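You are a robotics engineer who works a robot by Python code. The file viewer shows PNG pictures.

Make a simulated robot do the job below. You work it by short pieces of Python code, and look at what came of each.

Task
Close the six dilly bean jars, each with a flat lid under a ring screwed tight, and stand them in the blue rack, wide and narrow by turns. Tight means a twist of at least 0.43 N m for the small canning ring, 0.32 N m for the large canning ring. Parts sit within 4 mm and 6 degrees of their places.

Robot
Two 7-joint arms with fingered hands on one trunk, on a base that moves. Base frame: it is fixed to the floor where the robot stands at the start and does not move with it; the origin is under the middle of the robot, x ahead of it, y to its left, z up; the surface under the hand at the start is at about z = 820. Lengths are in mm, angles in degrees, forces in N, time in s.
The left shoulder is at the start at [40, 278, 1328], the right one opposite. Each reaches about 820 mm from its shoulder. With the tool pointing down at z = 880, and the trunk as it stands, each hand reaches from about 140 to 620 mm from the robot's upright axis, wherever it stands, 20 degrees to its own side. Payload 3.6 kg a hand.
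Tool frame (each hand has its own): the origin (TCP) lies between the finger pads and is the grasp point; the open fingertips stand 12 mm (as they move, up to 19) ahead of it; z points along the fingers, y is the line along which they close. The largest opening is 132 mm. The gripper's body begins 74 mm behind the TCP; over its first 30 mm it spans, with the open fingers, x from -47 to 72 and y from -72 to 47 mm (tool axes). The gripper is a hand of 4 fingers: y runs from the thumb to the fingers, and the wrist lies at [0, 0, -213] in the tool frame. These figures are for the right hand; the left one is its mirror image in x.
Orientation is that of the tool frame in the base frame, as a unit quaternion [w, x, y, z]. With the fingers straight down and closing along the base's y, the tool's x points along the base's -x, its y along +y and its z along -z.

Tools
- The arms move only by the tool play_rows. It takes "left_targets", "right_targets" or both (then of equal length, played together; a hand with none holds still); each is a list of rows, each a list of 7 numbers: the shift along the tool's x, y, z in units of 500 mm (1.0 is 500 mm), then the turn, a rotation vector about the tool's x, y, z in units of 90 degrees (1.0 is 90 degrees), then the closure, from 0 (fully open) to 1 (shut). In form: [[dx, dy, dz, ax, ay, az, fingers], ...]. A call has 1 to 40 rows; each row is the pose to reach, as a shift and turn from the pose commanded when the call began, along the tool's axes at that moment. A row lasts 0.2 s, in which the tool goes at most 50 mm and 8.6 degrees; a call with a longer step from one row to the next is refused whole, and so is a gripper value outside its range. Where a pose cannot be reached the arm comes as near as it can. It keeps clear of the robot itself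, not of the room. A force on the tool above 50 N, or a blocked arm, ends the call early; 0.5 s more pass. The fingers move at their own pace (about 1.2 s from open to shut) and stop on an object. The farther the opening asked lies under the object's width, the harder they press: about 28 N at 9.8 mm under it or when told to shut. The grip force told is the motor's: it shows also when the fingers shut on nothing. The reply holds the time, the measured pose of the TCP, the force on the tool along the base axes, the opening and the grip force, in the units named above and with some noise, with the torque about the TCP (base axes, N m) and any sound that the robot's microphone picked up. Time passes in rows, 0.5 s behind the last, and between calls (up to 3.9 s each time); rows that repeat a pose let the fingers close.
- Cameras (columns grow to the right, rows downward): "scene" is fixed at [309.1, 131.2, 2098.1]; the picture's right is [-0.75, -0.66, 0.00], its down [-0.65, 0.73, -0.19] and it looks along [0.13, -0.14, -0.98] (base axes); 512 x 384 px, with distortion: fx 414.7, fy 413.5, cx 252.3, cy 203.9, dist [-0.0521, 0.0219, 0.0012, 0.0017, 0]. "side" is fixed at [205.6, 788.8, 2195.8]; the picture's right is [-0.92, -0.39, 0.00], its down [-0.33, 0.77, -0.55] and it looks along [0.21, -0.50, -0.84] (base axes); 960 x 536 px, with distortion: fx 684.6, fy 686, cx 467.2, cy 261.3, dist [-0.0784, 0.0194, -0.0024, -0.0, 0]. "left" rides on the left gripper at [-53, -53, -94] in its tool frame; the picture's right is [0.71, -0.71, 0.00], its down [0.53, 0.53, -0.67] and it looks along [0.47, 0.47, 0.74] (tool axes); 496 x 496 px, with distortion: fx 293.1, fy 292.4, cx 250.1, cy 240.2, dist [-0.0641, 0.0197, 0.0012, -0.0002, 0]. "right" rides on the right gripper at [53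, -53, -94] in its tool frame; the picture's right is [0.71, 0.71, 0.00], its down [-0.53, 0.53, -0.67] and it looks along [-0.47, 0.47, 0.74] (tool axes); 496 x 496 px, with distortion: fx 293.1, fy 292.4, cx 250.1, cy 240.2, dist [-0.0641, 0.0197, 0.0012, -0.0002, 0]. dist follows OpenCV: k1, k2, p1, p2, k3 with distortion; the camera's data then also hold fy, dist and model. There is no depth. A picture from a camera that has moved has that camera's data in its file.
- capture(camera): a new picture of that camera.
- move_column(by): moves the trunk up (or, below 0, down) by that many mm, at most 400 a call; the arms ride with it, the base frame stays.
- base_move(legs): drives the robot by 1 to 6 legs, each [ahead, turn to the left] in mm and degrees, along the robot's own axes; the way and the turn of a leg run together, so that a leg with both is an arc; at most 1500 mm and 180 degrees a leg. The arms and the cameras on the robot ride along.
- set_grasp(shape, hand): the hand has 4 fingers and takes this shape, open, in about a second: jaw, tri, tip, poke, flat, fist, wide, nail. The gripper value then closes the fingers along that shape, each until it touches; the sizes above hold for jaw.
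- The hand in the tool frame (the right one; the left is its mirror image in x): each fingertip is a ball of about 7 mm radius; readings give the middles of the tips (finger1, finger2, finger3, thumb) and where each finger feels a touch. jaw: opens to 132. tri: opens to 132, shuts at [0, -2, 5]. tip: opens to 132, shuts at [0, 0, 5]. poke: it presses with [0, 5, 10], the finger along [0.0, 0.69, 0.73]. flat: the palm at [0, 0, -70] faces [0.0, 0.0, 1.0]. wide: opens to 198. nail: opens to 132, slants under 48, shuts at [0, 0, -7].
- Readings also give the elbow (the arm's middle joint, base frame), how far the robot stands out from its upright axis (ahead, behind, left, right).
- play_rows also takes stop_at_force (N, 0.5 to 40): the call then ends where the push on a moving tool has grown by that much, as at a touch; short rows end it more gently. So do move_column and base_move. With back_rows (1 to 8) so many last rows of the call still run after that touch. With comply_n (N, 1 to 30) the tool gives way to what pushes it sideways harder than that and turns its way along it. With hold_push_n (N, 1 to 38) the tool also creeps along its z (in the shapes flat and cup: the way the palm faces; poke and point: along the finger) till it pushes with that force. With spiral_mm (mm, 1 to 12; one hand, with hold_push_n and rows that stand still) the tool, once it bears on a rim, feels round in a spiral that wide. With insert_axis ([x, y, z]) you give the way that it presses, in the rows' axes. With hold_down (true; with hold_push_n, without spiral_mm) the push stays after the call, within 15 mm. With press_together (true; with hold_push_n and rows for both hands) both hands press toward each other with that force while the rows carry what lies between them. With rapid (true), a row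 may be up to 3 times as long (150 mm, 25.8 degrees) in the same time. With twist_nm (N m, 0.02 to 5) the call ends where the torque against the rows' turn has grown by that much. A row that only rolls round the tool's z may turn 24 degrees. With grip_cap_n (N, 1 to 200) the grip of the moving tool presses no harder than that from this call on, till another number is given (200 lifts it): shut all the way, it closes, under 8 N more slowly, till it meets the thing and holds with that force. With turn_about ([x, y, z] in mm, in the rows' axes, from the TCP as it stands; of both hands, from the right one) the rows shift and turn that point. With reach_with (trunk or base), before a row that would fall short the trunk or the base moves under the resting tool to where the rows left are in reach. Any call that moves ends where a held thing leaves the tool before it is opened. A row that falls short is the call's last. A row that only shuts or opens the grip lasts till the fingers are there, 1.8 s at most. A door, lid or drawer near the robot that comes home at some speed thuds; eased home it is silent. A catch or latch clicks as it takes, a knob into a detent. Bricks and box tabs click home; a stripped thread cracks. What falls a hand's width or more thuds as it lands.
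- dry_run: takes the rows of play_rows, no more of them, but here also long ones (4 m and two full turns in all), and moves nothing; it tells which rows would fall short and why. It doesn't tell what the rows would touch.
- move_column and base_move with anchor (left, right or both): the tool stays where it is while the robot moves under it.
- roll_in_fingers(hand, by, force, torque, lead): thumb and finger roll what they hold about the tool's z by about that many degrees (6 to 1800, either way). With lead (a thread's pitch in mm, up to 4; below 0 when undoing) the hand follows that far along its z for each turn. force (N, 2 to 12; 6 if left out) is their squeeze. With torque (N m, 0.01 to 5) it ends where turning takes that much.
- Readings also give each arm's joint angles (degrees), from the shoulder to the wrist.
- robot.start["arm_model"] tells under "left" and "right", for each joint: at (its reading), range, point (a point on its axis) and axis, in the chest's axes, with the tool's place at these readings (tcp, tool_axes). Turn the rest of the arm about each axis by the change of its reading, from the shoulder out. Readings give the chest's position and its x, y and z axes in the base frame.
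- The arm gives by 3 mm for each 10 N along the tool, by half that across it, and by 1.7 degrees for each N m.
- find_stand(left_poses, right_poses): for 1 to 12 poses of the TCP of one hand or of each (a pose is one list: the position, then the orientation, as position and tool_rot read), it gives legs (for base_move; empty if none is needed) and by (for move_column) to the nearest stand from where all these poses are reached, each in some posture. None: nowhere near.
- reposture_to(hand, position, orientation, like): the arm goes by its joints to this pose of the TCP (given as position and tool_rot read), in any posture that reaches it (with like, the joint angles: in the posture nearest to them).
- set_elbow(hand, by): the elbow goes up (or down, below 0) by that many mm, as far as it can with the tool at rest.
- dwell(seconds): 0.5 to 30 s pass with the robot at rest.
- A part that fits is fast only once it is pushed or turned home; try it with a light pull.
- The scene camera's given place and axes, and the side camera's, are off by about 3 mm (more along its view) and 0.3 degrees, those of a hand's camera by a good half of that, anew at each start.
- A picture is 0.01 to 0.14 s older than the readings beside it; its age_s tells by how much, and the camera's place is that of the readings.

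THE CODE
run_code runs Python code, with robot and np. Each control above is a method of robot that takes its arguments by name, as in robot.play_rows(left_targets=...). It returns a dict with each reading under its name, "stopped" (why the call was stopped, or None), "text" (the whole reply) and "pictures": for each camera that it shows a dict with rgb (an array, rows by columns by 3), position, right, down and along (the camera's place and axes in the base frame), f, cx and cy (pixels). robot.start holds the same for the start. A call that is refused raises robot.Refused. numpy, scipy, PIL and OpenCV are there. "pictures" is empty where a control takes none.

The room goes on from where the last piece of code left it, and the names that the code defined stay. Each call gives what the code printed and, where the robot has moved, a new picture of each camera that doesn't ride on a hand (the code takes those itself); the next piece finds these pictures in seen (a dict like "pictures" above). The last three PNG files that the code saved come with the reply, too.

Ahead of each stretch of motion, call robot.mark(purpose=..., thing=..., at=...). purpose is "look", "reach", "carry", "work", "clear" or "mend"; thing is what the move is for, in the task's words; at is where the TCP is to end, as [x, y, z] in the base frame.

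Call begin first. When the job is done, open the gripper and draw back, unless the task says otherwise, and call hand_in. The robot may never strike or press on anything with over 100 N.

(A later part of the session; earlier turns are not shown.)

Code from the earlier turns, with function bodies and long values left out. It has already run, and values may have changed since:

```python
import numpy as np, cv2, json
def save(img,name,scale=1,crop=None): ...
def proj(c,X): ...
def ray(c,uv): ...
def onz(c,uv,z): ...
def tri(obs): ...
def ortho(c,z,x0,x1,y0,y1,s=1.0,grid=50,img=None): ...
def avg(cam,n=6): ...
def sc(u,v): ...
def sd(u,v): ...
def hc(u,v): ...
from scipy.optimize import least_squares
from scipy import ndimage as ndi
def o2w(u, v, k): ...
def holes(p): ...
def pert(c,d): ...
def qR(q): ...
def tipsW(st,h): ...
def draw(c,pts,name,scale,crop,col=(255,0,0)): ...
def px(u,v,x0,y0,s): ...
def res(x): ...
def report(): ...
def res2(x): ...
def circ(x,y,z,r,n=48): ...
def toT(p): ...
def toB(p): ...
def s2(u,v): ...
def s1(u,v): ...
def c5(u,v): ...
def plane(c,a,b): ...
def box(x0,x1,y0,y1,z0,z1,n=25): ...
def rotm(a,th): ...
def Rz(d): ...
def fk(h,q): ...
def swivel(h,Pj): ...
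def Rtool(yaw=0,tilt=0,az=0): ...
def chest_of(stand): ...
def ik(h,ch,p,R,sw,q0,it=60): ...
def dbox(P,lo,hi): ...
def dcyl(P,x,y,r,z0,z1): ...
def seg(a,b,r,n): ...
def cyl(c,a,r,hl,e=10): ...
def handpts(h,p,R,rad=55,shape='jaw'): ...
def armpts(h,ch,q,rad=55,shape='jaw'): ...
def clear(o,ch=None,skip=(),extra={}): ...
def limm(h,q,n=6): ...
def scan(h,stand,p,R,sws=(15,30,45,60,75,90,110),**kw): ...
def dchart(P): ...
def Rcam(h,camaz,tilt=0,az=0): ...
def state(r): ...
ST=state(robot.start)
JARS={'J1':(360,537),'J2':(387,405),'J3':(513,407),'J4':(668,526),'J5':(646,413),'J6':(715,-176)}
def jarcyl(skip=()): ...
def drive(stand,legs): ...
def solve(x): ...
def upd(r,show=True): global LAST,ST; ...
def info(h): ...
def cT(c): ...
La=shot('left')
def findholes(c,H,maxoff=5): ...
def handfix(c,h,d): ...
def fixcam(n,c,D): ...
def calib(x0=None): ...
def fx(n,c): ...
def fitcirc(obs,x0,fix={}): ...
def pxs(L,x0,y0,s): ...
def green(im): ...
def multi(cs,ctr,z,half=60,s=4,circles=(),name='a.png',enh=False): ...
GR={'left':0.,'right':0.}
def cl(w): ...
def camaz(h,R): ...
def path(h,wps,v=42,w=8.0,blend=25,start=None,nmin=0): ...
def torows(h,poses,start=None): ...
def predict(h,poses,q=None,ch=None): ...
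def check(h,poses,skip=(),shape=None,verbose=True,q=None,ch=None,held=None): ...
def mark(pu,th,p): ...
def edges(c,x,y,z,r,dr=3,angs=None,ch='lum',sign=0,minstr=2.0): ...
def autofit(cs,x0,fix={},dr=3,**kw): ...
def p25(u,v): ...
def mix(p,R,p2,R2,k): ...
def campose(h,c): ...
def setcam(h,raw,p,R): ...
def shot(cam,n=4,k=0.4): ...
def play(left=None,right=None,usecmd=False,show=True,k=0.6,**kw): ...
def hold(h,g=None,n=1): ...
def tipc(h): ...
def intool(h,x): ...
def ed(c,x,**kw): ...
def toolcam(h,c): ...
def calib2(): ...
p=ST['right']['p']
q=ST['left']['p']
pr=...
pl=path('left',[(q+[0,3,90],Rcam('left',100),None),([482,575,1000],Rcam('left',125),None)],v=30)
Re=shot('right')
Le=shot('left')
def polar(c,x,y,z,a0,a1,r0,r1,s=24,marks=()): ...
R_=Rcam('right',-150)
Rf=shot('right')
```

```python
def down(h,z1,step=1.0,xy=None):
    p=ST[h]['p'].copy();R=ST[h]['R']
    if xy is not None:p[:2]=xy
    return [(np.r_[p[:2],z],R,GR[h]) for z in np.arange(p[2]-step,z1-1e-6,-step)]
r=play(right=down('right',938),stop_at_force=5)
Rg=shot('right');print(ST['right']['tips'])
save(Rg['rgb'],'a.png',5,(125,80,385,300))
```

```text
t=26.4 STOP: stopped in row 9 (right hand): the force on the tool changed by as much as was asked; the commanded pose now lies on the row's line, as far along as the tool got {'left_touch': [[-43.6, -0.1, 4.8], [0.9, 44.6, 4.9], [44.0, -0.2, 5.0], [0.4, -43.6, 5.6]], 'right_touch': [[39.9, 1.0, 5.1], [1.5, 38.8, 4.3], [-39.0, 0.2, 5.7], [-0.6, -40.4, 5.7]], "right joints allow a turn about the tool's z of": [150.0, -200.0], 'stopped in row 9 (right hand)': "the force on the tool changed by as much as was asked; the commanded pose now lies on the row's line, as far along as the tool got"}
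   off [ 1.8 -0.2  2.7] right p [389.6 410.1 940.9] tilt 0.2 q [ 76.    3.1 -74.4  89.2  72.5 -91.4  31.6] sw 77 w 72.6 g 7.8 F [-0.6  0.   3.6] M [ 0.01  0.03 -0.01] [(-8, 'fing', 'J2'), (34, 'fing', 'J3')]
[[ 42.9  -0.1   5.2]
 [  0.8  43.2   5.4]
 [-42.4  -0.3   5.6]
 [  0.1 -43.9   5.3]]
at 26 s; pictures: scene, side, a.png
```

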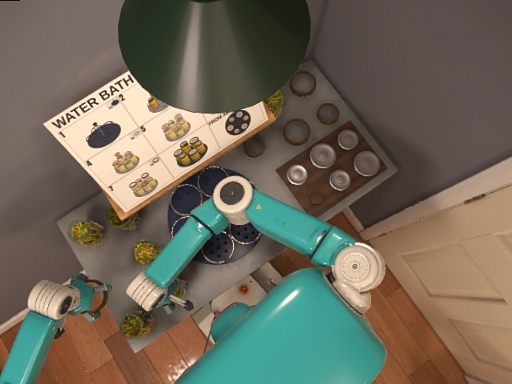

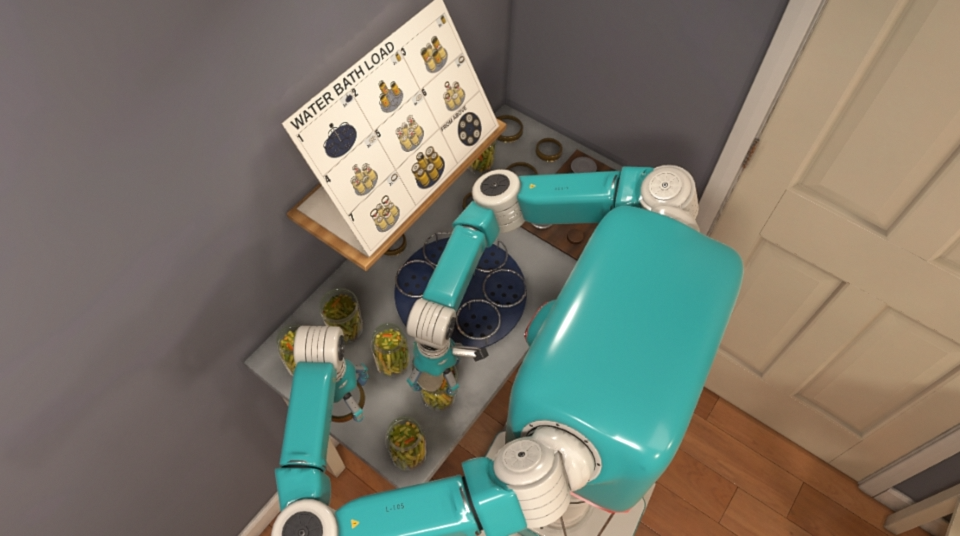

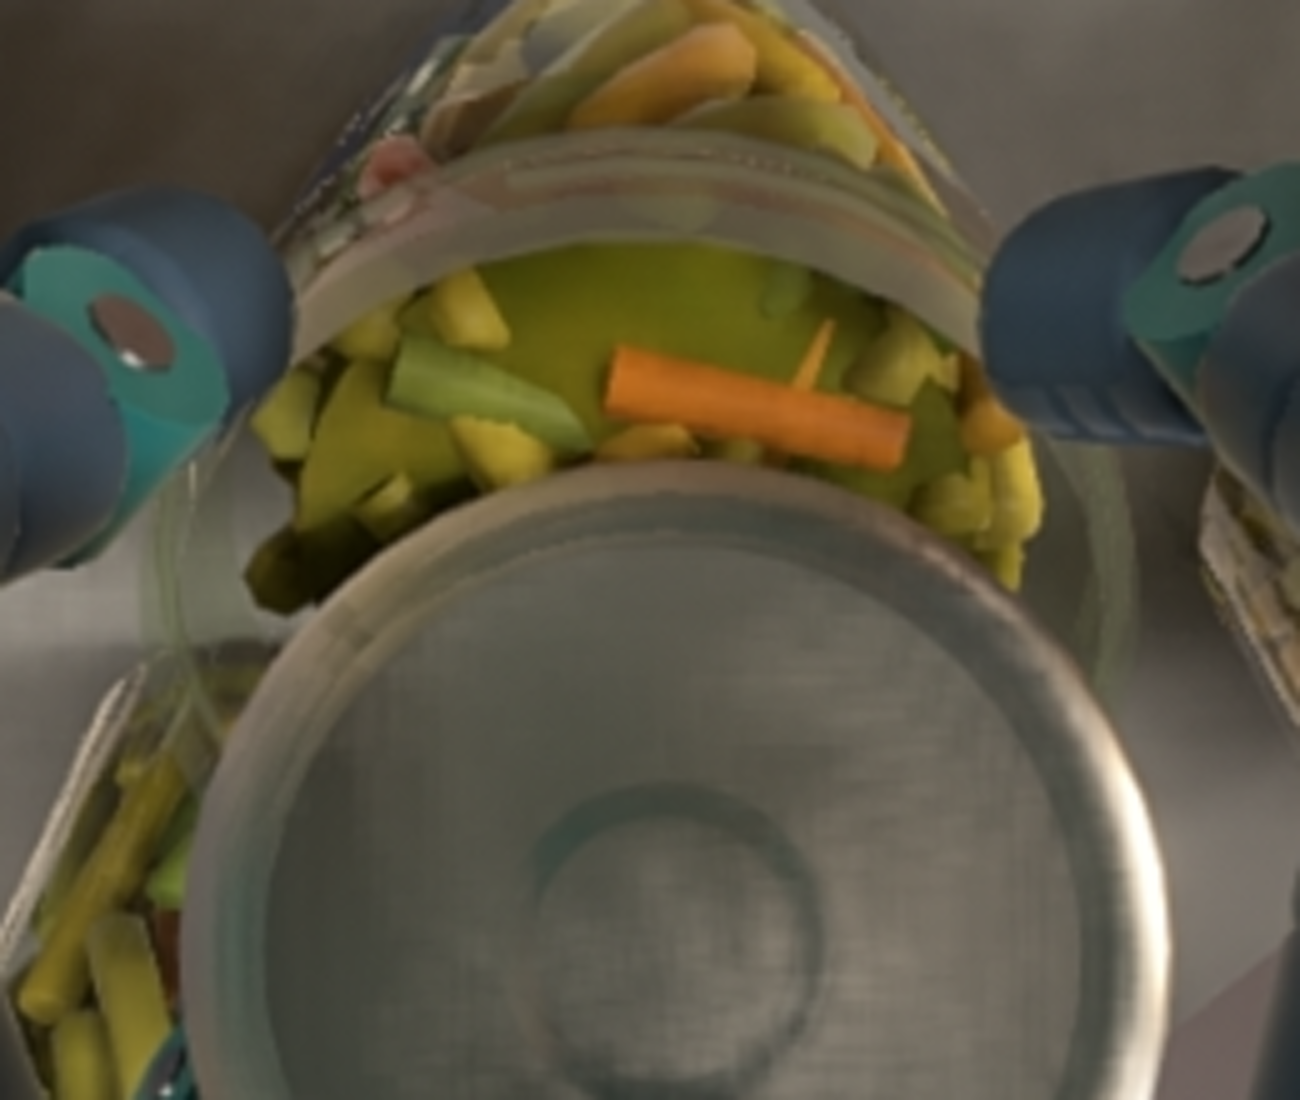

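```python
save(Rg['rgb'],'a.png',2.8)
Sg=shot('side');Lg=shot('left')
save(Sg['rgb'],'b.png',10,(380,310,500,420));save(Lg['rgb'],'c.png',2.5)
```

```text
at 26 s; pictures: a.png, b.png, c.png
```

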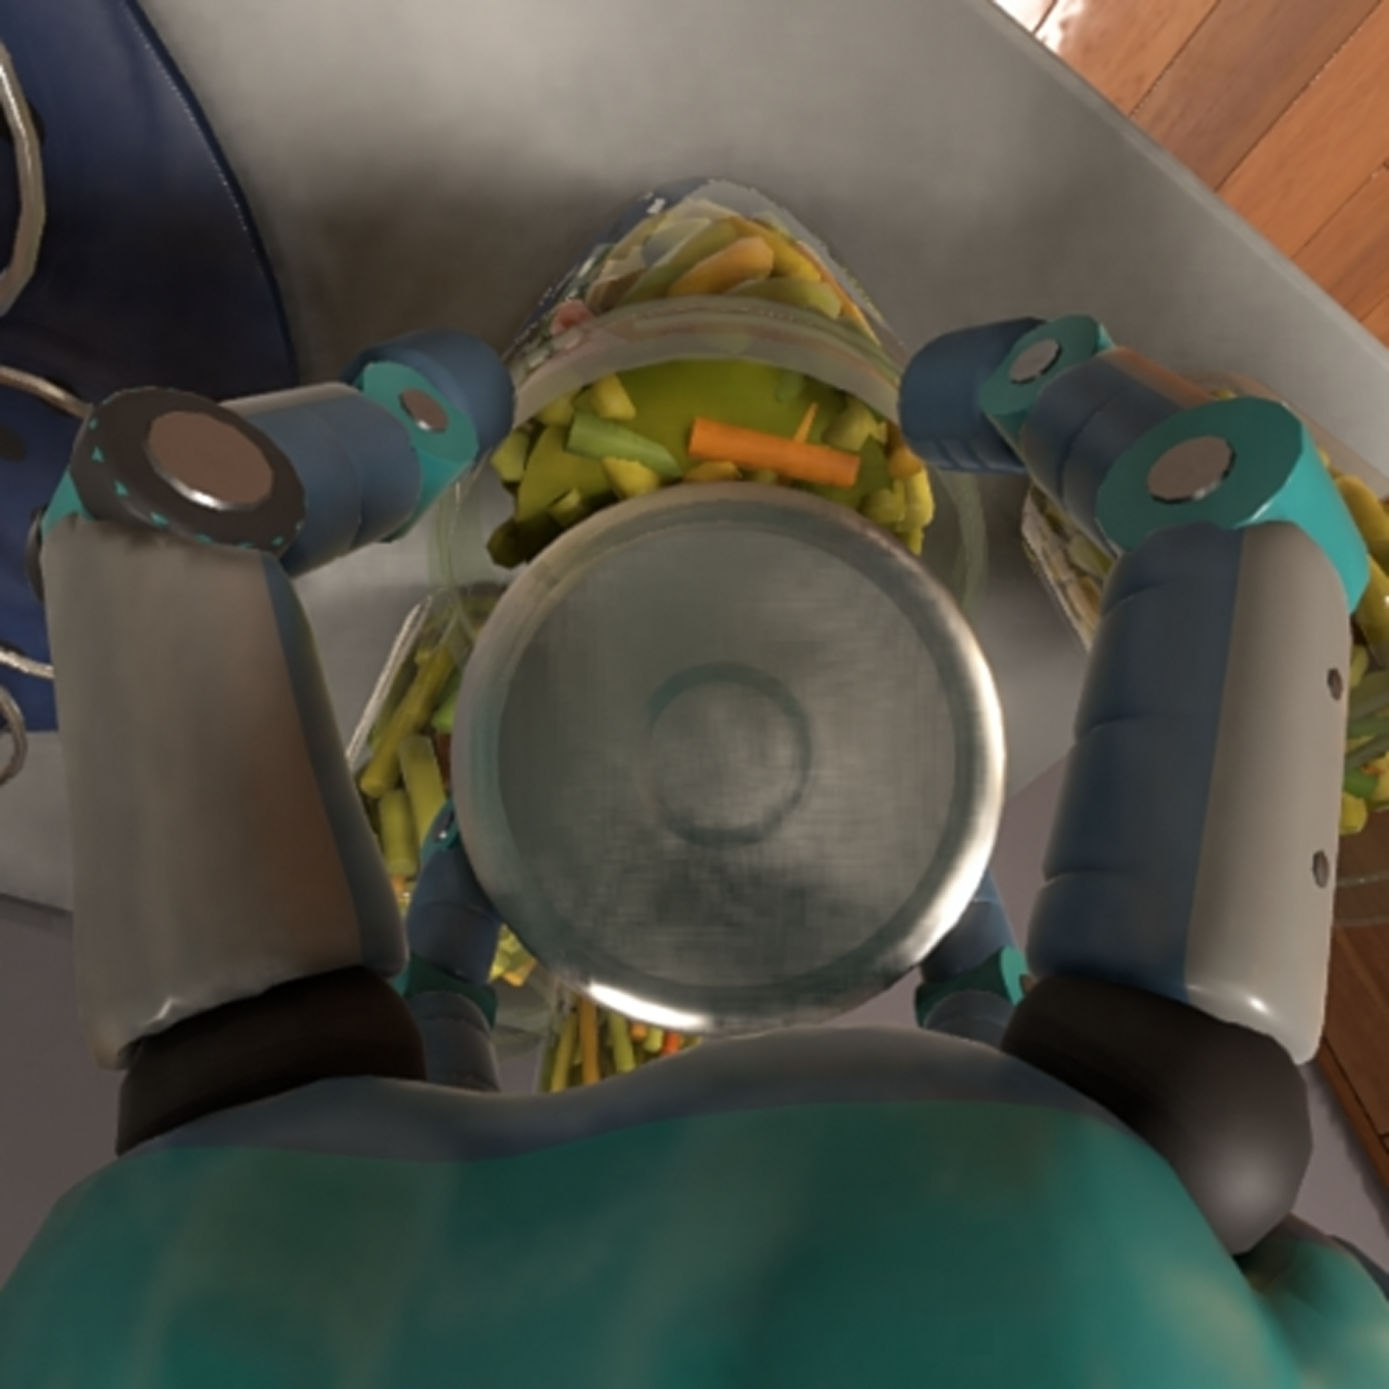

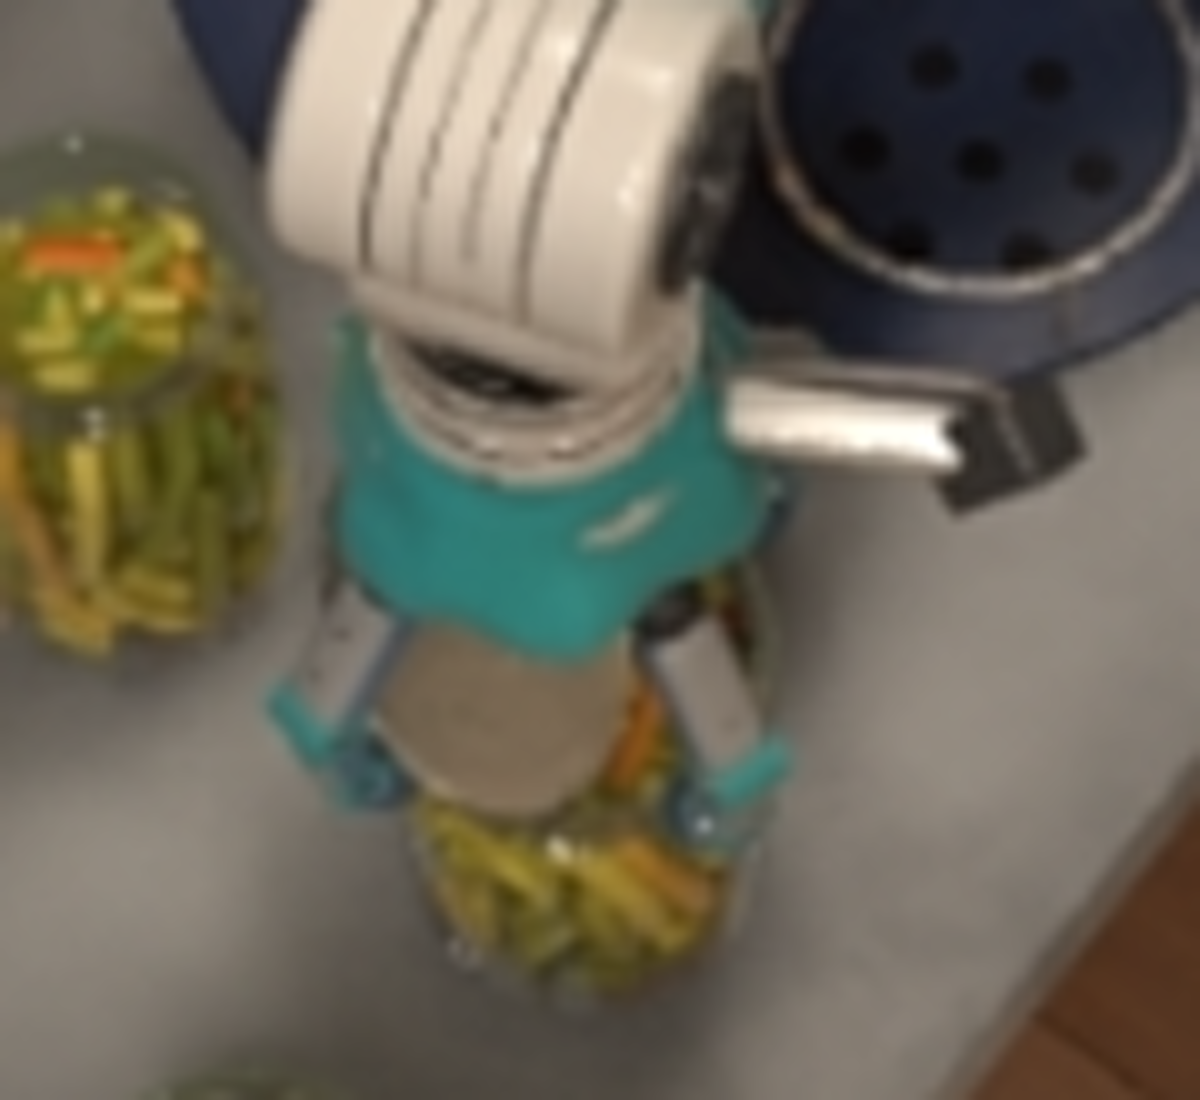

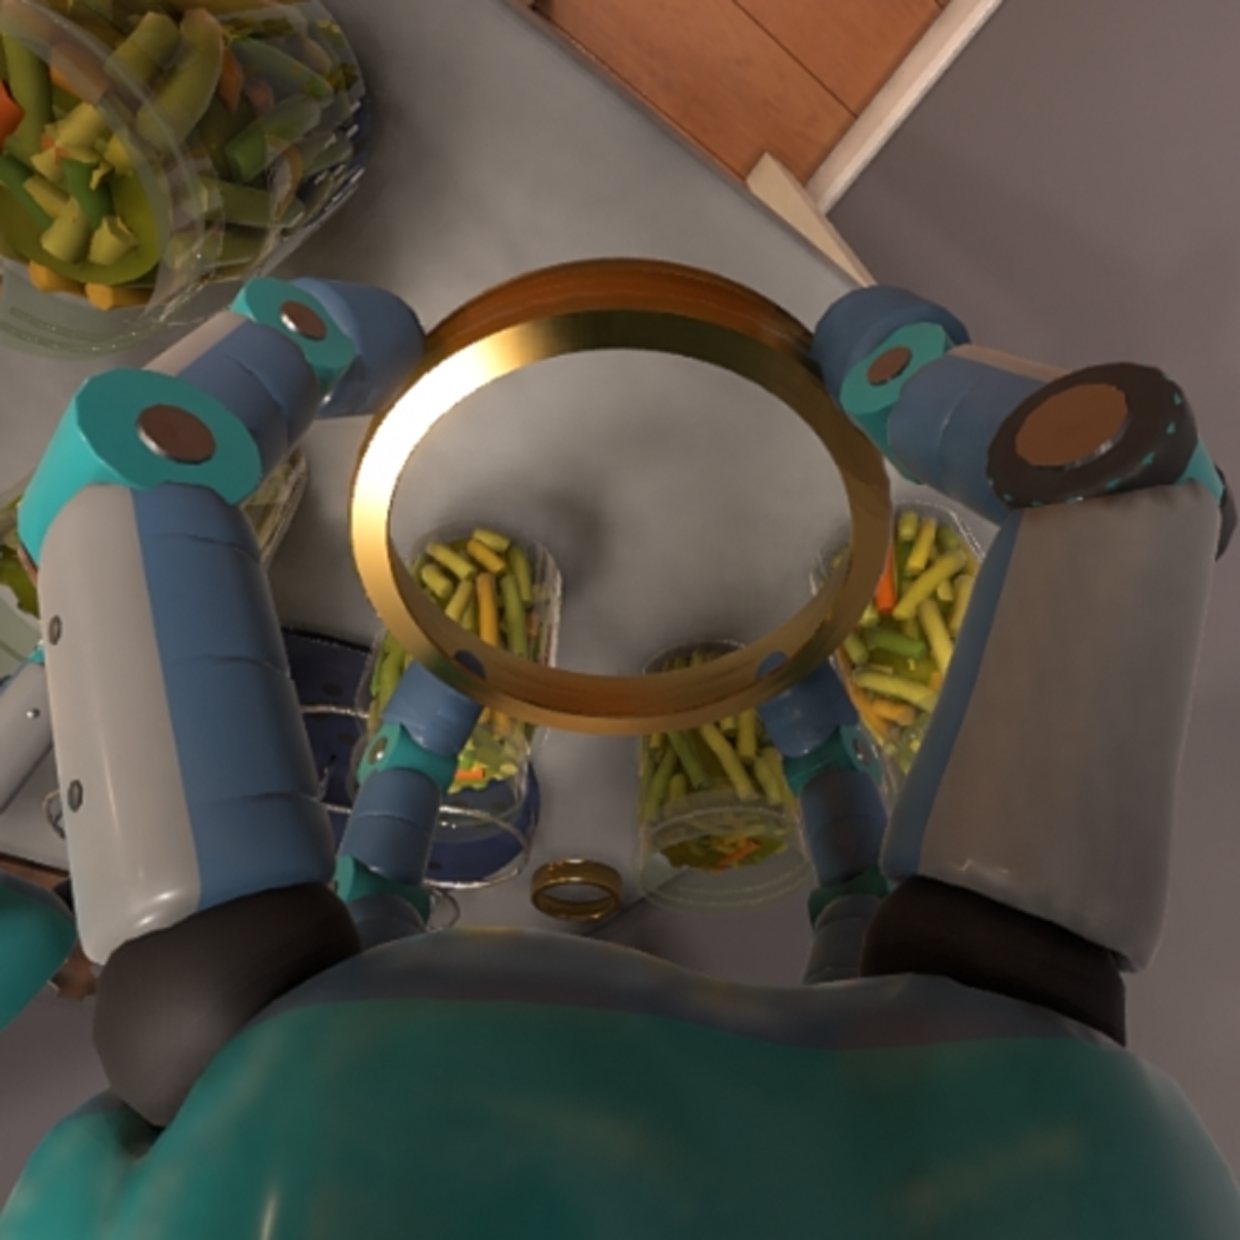

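```python
def nvec(tilt,az): t,a=np.radians([tilt,az]);return np.array([np.sin(t)*np.cos(a),np.sin(t)*np.sin(a),np.cos(t)])
def circ3(x,r,n=72):
    N=nvec(*x[3:5]);u=np.cross([0,0,1],N);u=u/np.linalg.norm(u) if np.linalg.norm(u)>1e-6 else np.array([1.,0,0]);v=np.cross(N,u);a=np.linspace(0,2*np.pi,n,endpoint=False)
    return x[:3]+r*(np.outer(np.cos(a),u)+np.outer(np.sin(a),v))
def fit3(obs,x0,r):
    def rs(x):
        N=nvec(*x[3:5]);o=[]
        for c,uv in obs:
            d=ray(c,uv);t=((x[:3]-c['position'])@N)/(d@N);W=c['position']+d*t[:,None];o+=list((np.linalg.norm(W-x[:3],axis=1)-r)*np.sqrt(np.abs(d@N))/(.002*t))
        return np.array(o)
    s=least_squares(rs,x0,loss='soft_l1');return s.x,np.sqrt(np.mean(s.fun**2))
def edges3(c,x,r,dr=2.5):
    img=c['rgb'].astype(float);P=circ3(x,r,60);out=[]
    for Pk in P:
        u=(Pk-x[:3])/r;rr=np.arange(-dr-1,dr+1,.1);uv=proj(c,Pk+rr[:,None]*u)
        pr=np.stack([ndi.map_coordinates(img[...,k],[uv[:,1],uv[:,0]],order=1,mode='nearest') for k in range(3)],1)
        pr=np.c_[pr/(pr.mean(1,keepdims=True)+10)*200,pr.mean(1)*.3]
        g=np.linalg.norm(ndi.gaussian_filter1d(pr,3,axis=0,order=1),axis=1);i=10+np.argmax(g[10:-10]);out.append(uv[i])
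    return np.array(out)
sil=pxs([(453,755),(470,660),(520,578),(600,510),(730,482),(850,515),(940,585),(990,680),(1005,750),(985,870),(920,962),(820,1018),(730,1033),(620,1008),(540,955),(480,870)],0,0,2.8)
x,e=fit3([(Rg,sil)],[400,420,960,50,210],41.9);print(x,e)
x,e=fit3([(Rg,edges3(Rg,x,41.9,1.2))],x,41.9);print(x,e)
ss=pxs([(378,715),(430,785),(520,818),(590,770),(630,690),(430,628)],380,310,10)
x2,e=fit3([(Rg,edges3(Rg,x,41.9,1.2)),(Sg,ss)],x,41.9);print(x2,e)
P3=circ3(x,41.9);lo=P3[np.argmin(P3[:,2])];hi=P3[np.argmax(P3[:,2])]
print('low',lo,'high',hi,'hand',ST['right']['p'],camaz('right',ST['right']['R']))
print('jar rim',autofit([Rg],[388,410.5,937,37],{2:937},ch='gr',sign=-1,angs=np.arange(170,255,5)))
print('radial dist of lid points near rim level',[(round(p[2]),round(np.hypot(*(p[:2]-JARS['J2'])))) for p in P3 if p[2]<950])
print('tool frame',np.array([intool('right',p) for p in P3[::6]]))
draw(Rg,np.vstack([P3,circ(*JARS['J2'],937,41),circ(*JARS['J2'],937,37)]),'a.png',4,(100,50,400,400));draw(Sg,P3,'b.png',10,(380,310,500,420))
```

```text
[399.9 422.4 948.7  55.8 203.4] 0.6907877386372617
[400.3 422.2 950.1  51.3 203.3] 1.2436771222693925
[400.3 422.1 950.1  51.6 203.8] 1.5236117380532017
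low [376.3 411.8 917.3] high [424.4 432.6 982.8] hand [389.1 410.1 940.5] -149.84486967931505
jar rim (array([389.1, 410.7, 937. ,  37.4]), [16], 0.2)
radial dist of lid points near rim level [(947, 49), (944, 48), (942, 47), (939, 46), (936, 44), (934, 42), (931, 40), (929, 38), (927, 35), (925, 33), (923, 30), (922, 27), (920, 25), (919, 22), (918, 19), (918, 16), (917, 14), (917, 12), (917, 10), (918, 10), (918, 10), (919, 12), (920, 14), (922, 17), (923, 19), (925, 22), (927, 24), (929, 26), (931, 29), (934, 31), (936, 33), (939, 34), (942, 36), (944, 37), (947, 39)]
tool frame [[-33.7 -18.4  -9.7]
 [-40.4  -5.9 -26.1]
 [-38.4  12.1 -38. ]
 [-28.2  30.7 -42.4]
 [-12.5  45.  -38. ]
 [  4.4  51.1 -26. ]
 [ 18.2  47.5  -9.6]
 [ 24.9  35.    6.8]
 [ 22.9  17.   18.8]
 [ 12.7  -1.6  23.2]
 [ -3.  -15.9  18.8]
 [-19.9 -22.1   6.7]]
at 26 s; pictures: a.png, b.png
```

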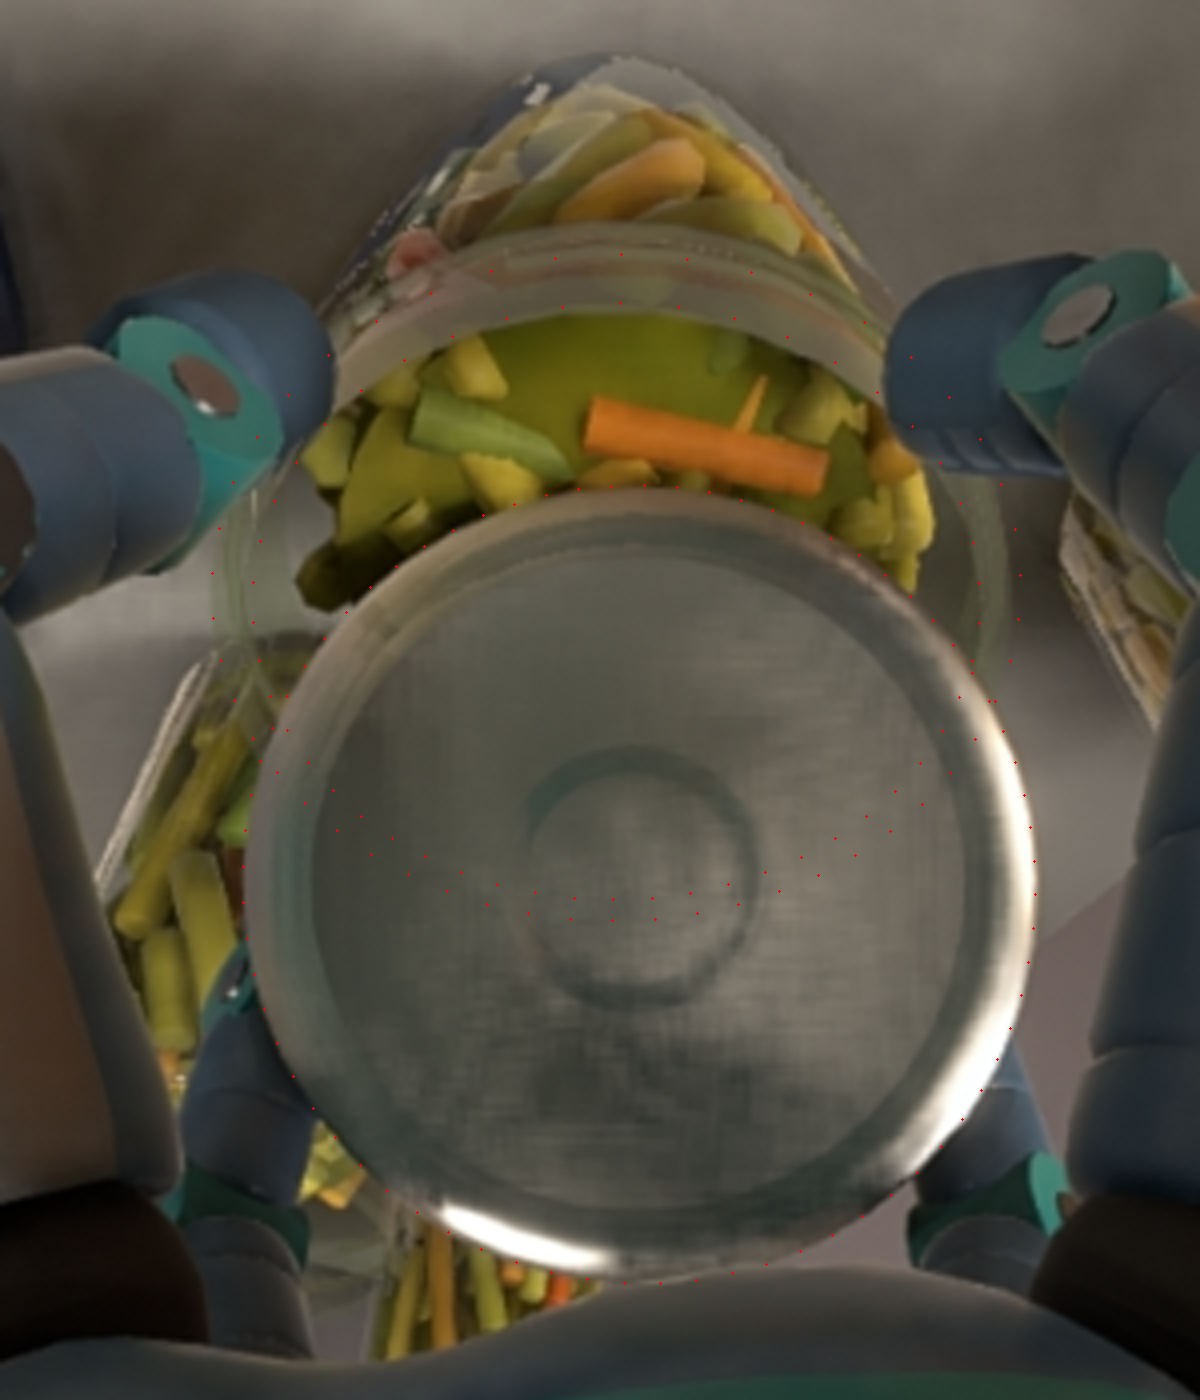

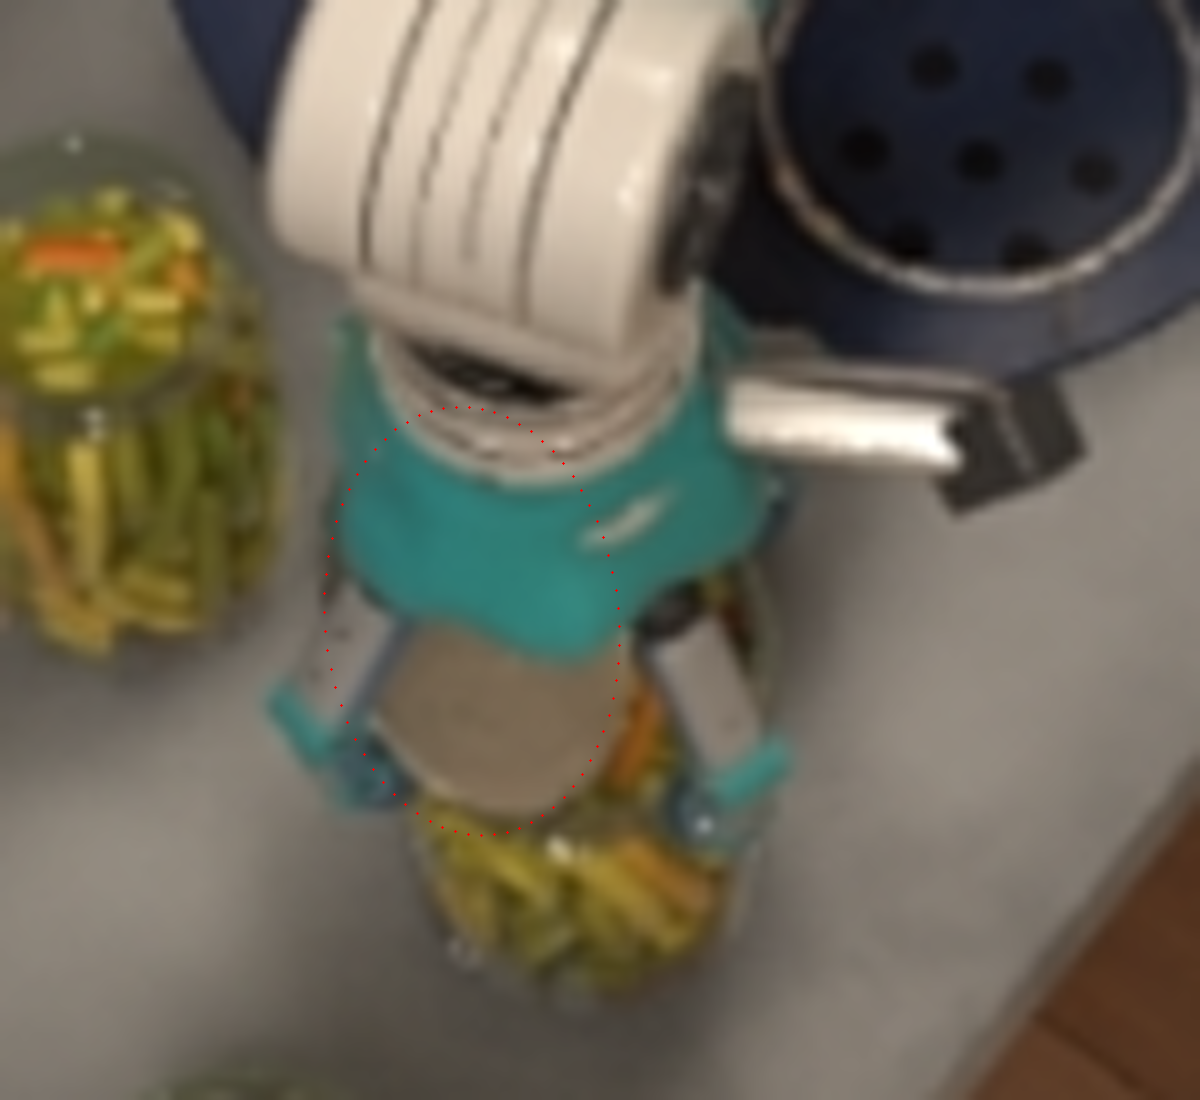

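```python
mark('mend','large flat lid',[389,410.5,941])
p=ST['right']['p'];R=ST['right']['R']
r=play(right=[(p,R,cl(w)) for w in(78,82,86,90,94,98)])
Rh=shot('right');save(Rh['rgb'],'a.png',4,(100,50,400,400))
```

```text
t=29.2   {'left_mean force': [-0.09, 0.03, -0.15], 'left_touch': [[-44.1, 0.0, 5.1], [-0.6, 44.1, 4.9], [44.0, 0.4, 5.4], [-0.6, -44.4, 5.0]], 'right_mean force': [0.15, 0.18, 0.58], "right joints allow a turn about the tool's z of": [150.0, -200.0]}
   off [ 0.2  1.  -0.3] right p [389.2 410.7 940.3] tilt 0.2 q [ 75.9   3.1 -74.5  89.3  72.4 -91.4  31.8] sw 77 w 96.2 g 0.1 F [-0.1  0.5  0.4] M [-0.02  0.01  0.  ] [(2, 'fing', 'J2'), (25, 'fing', 'J3')]
at 29 s; pictures: scene, side, a.png
```

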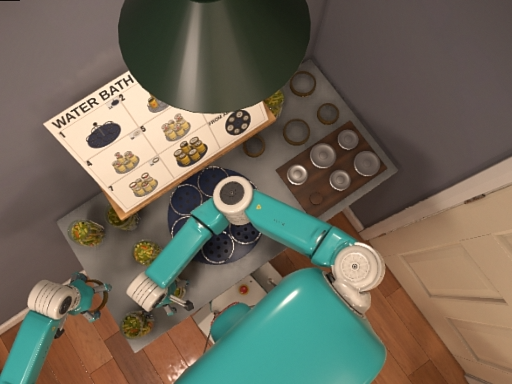

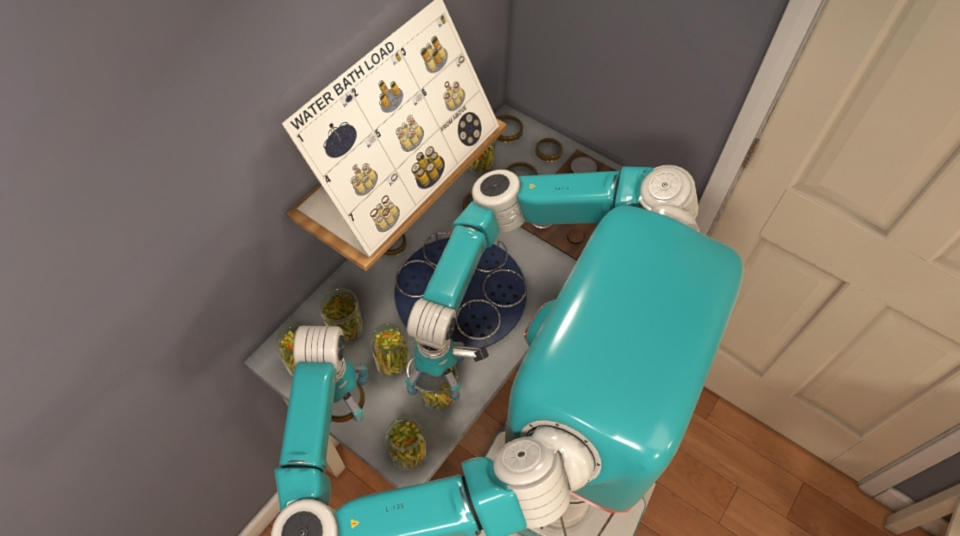

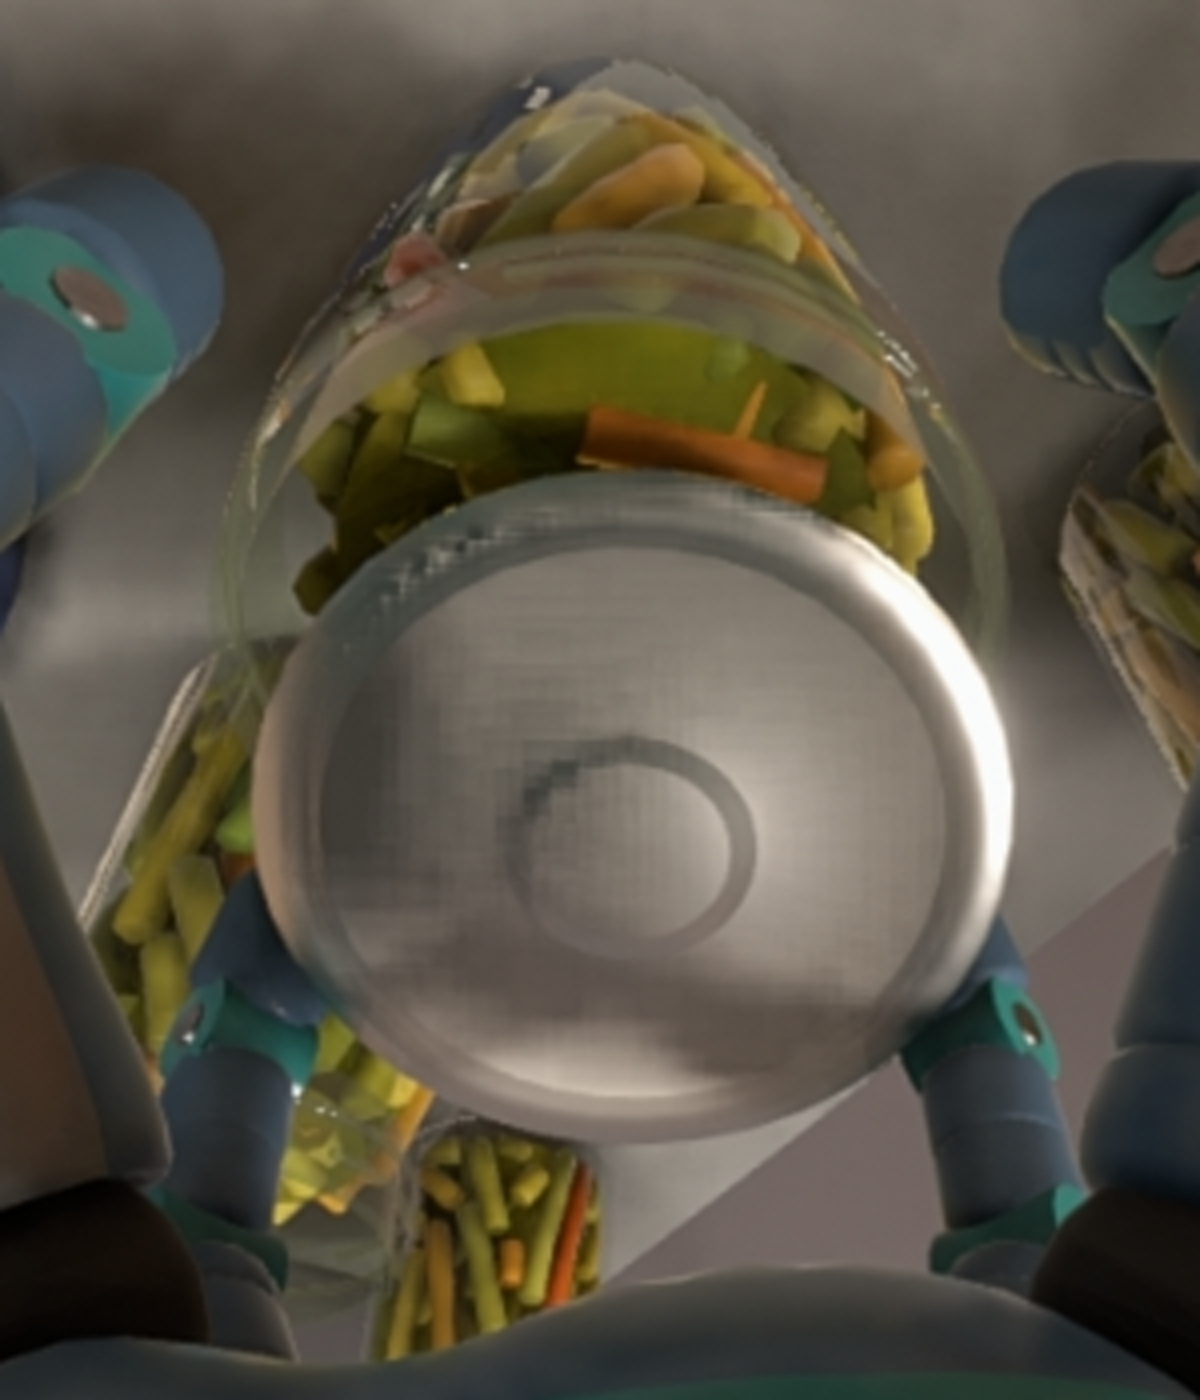

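```python
x,e=fit3([(Rh,pxs([(254,790),(300,640),(450,505),(630,470),(830,520),(970,660),(1015,810),(970,975),(830,1090),(630,1142),(450,1095),(320,990)],100,50,4))],[405,421,945,25,210],41.9);print(x,e)
p=ST['right']['p'];R=ST['right']['R'];u=np.array([np.cos(np.radians(30)),np.sin(np.radians(30)),0])
r=play(right=[(p+u*d,R,cl(w)) for d,w in((1,102),(2,106),(3,110),(4,114))])
Rh=shot('right');save(Rh['rgb'],'a.png',4,(100,50,400,400))
```

```text
[404.3 422.8 943.3  17.1 222.5] 0.977780177204985
t=31.4   {'left_touch': [[-44.4, 0.4, 4.8], [0.9, 44.0, 4.8], [44.6, 0.0, 5.7], [-0.2, -43.5, 5.4]], "right joints allow a turn about the tool's z of": [150.0, -200.0]}
   off [-0.5  0.1  2.6] right p [391.4 412.8 941.2] tilt 0.2 q [ 76.1   3.  -74.3  88.5  72.5 -91.3  31.1] sw 77 w 113.3 g 0.1 F [-0.4 -0.6 -0.2] M [0.01 0.   0.  ] [(7, 'fing', 'J2'), (14, 'fing', 'J3')]
at 31 s; pictures: scene, side, a.png
```

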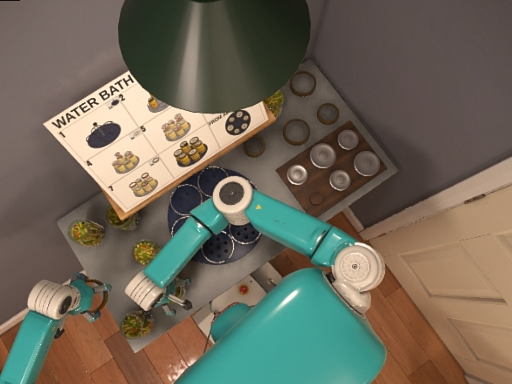

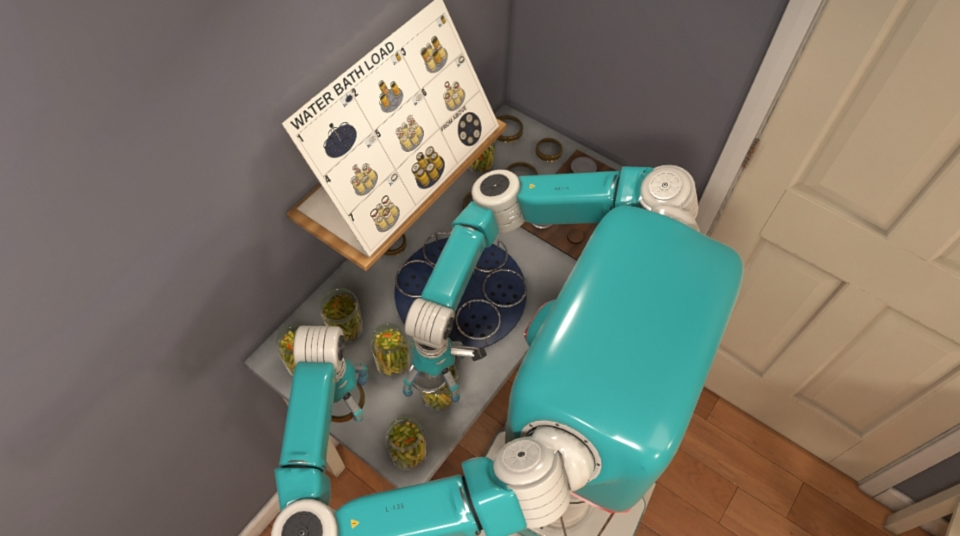

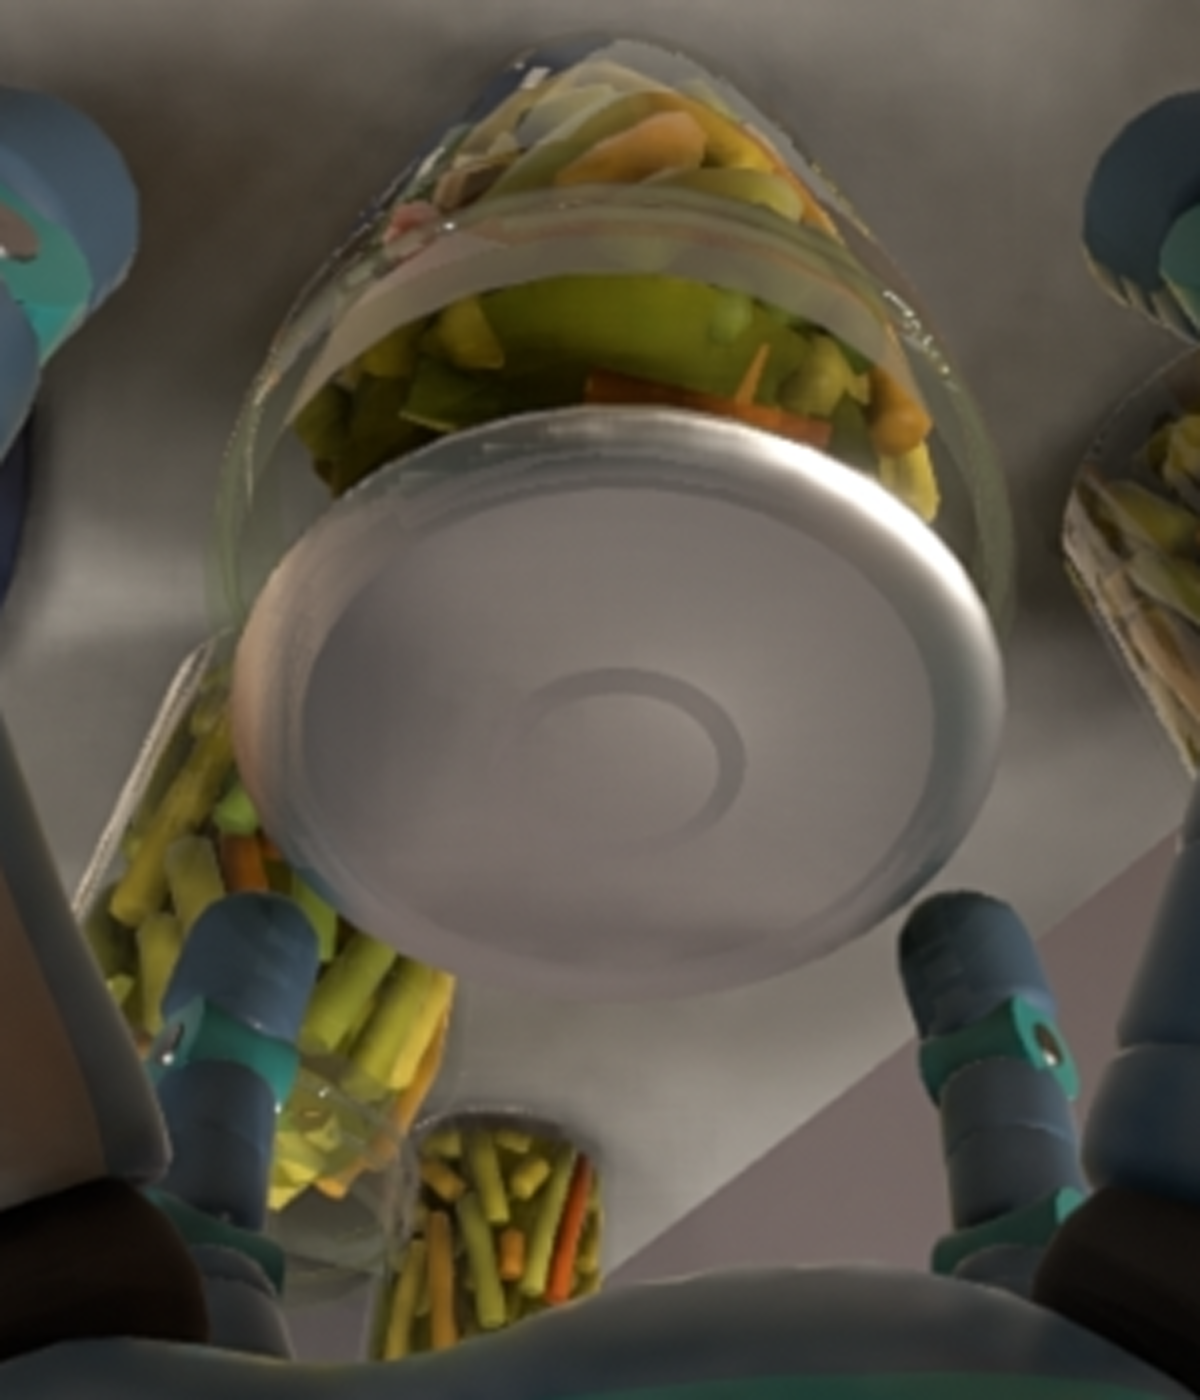

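```python
sil=pxs([(232,710),(290,560),(450,432),(630,406),(830,455),(960,570),(1004,700),(950,860),(800,965),(620,1000),(430,965),(290,860)],100,50,4)
x,e=fit3([(Rh,sil)],[405,421,938,2,210],41.9);print(x,e)
x,e=fit3([(Rh,edges3(Rh,x,41.9,1.0))],x,41.9);print(x,e)
print(fitcirc([(Rh,edges3(Rh,x,41.9,1.0))],[*x[:3],41.9],{3:41.9})[0],ST['right']['p'])
save(polar(Rh,389,410.6,937,100,320,30,48),'a.png',1.5)
print('jar rim',autofit([Rh],[389,410.5,937,37],{2:937},ch='gr',sign=-1,angs=np.arange(168,255,4)))
print('jar outer',autofit([Rh],[389,410.5,937,41],{2:937},ch='gr',sign=-1,angs=np.r_[105:135:3,285:312:3]))
```

```text
[401.6 420.2 938.3   1.  250.1] 1.0431823299637175
[401.3 420.  938.9   1.  223. ] 0.8966377472519723
[401.  419.8 939.6  41.9] [391.  412.7 940.9]
jar rim (array([388.3, 411.7, 937. ,  37.3]), [21], 0.1)
jar outer (array([390. , 412.4, 937. ,  41.1]), [15], 0.5)
at 31 s; pictures: a.png
```

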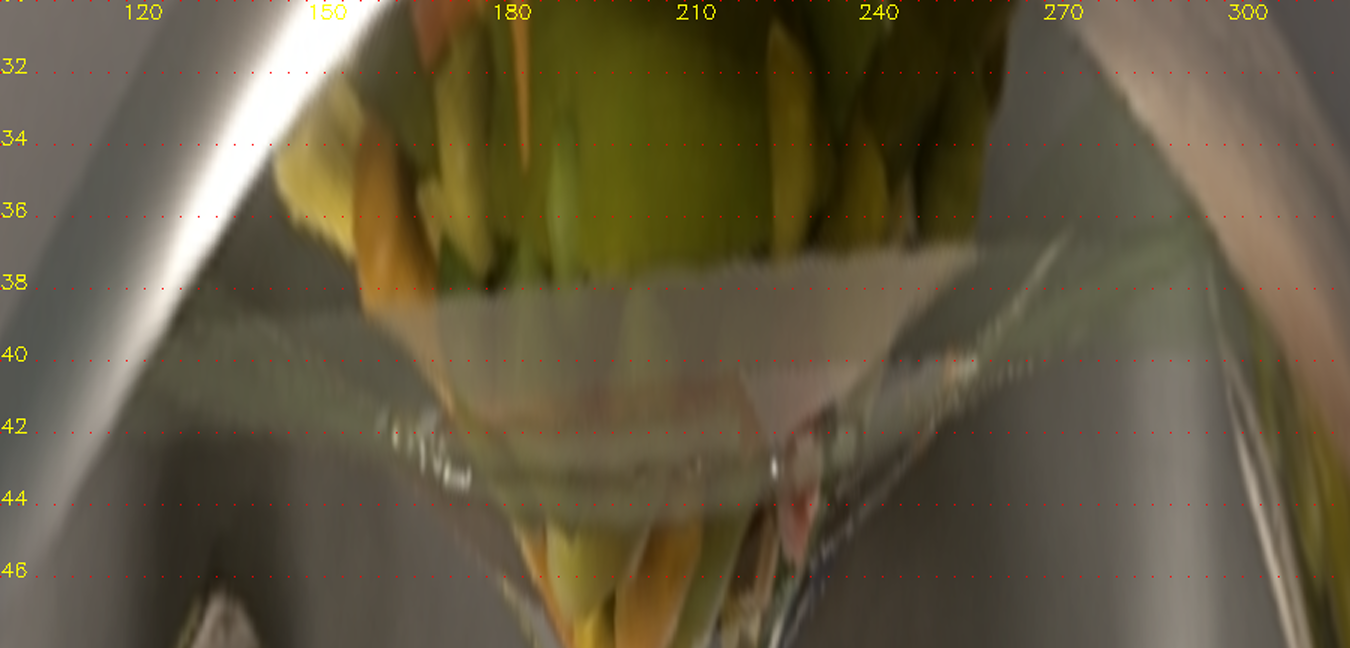

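```python
JC=np.array([388.4,411.7,944.7]);R=ST['right']['R'];u=np.array([np.cos(np.radians(32.8)),np.sin(np.radians(32.8)),0])
mark('mend','large flat lid',JC-7*u)
r=play(right=[(JC+u*d,R,cl(w)) for d,w in((5,108),(5,102),(4,98),(2,98),(0,98),(-2,98),(-4,98),(-6,98),(-7,98))])
def lidpose(c,x0,r): 
    x=np.array(x0,float)
    for d in(4,2,1.2): x=fitcirc([(c,edges3(c,np.r_[x[:3],.01,0],r,d))],[*x[:3],r],{2:x0[2],3:r})[0]
    return x
Rh=shot('right');x=lidpose(Rh,[393,415,939.3],41.9);print(x,ST['right']['p'])
print('jar rim',autofit([Rh],[388.4,411.7,937,37.3],{2:937,3:37.3},ch='gr',sign=-1,angs=np.arange(178,245,4)))
draw(Rh,np.vstack([circ(*x),circ(*JC[:2],937,41)]),'a.png',4,(100,50,400,400))
```

```text
t=34.0   {'left_touch': [[-43.7, 0.1, 4.3], [-0.6, 43.0, 5.5], [44.1, 0.6, 5.2], [-0.3, -43.5, 4.8]], "right joints allow a turn about the tool's z of": [150.0, -200.0]}
   off [-0.1 -0.1 -1. ] right p [382.5 407.9 944.1] tilt 0.3 q [ 75.9   3.5 -74.2  91.   72.6 -92.1  33. ] sw 77 w 98.4 g 0.1 F [ 0.7 -0.7 -0.8] M [-0.03  0.    0.01] [(0, 'fing', 'J2'), (29, 'fing', 'J3')]
[392.6 413.5 939.3  41.9] [382.5 407.9 944.2]
jar rim (array([387.3, 413. , 937. ,  37.3]), [17], 0.5)
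at 34 s; pictures: scene, side, a.png
```

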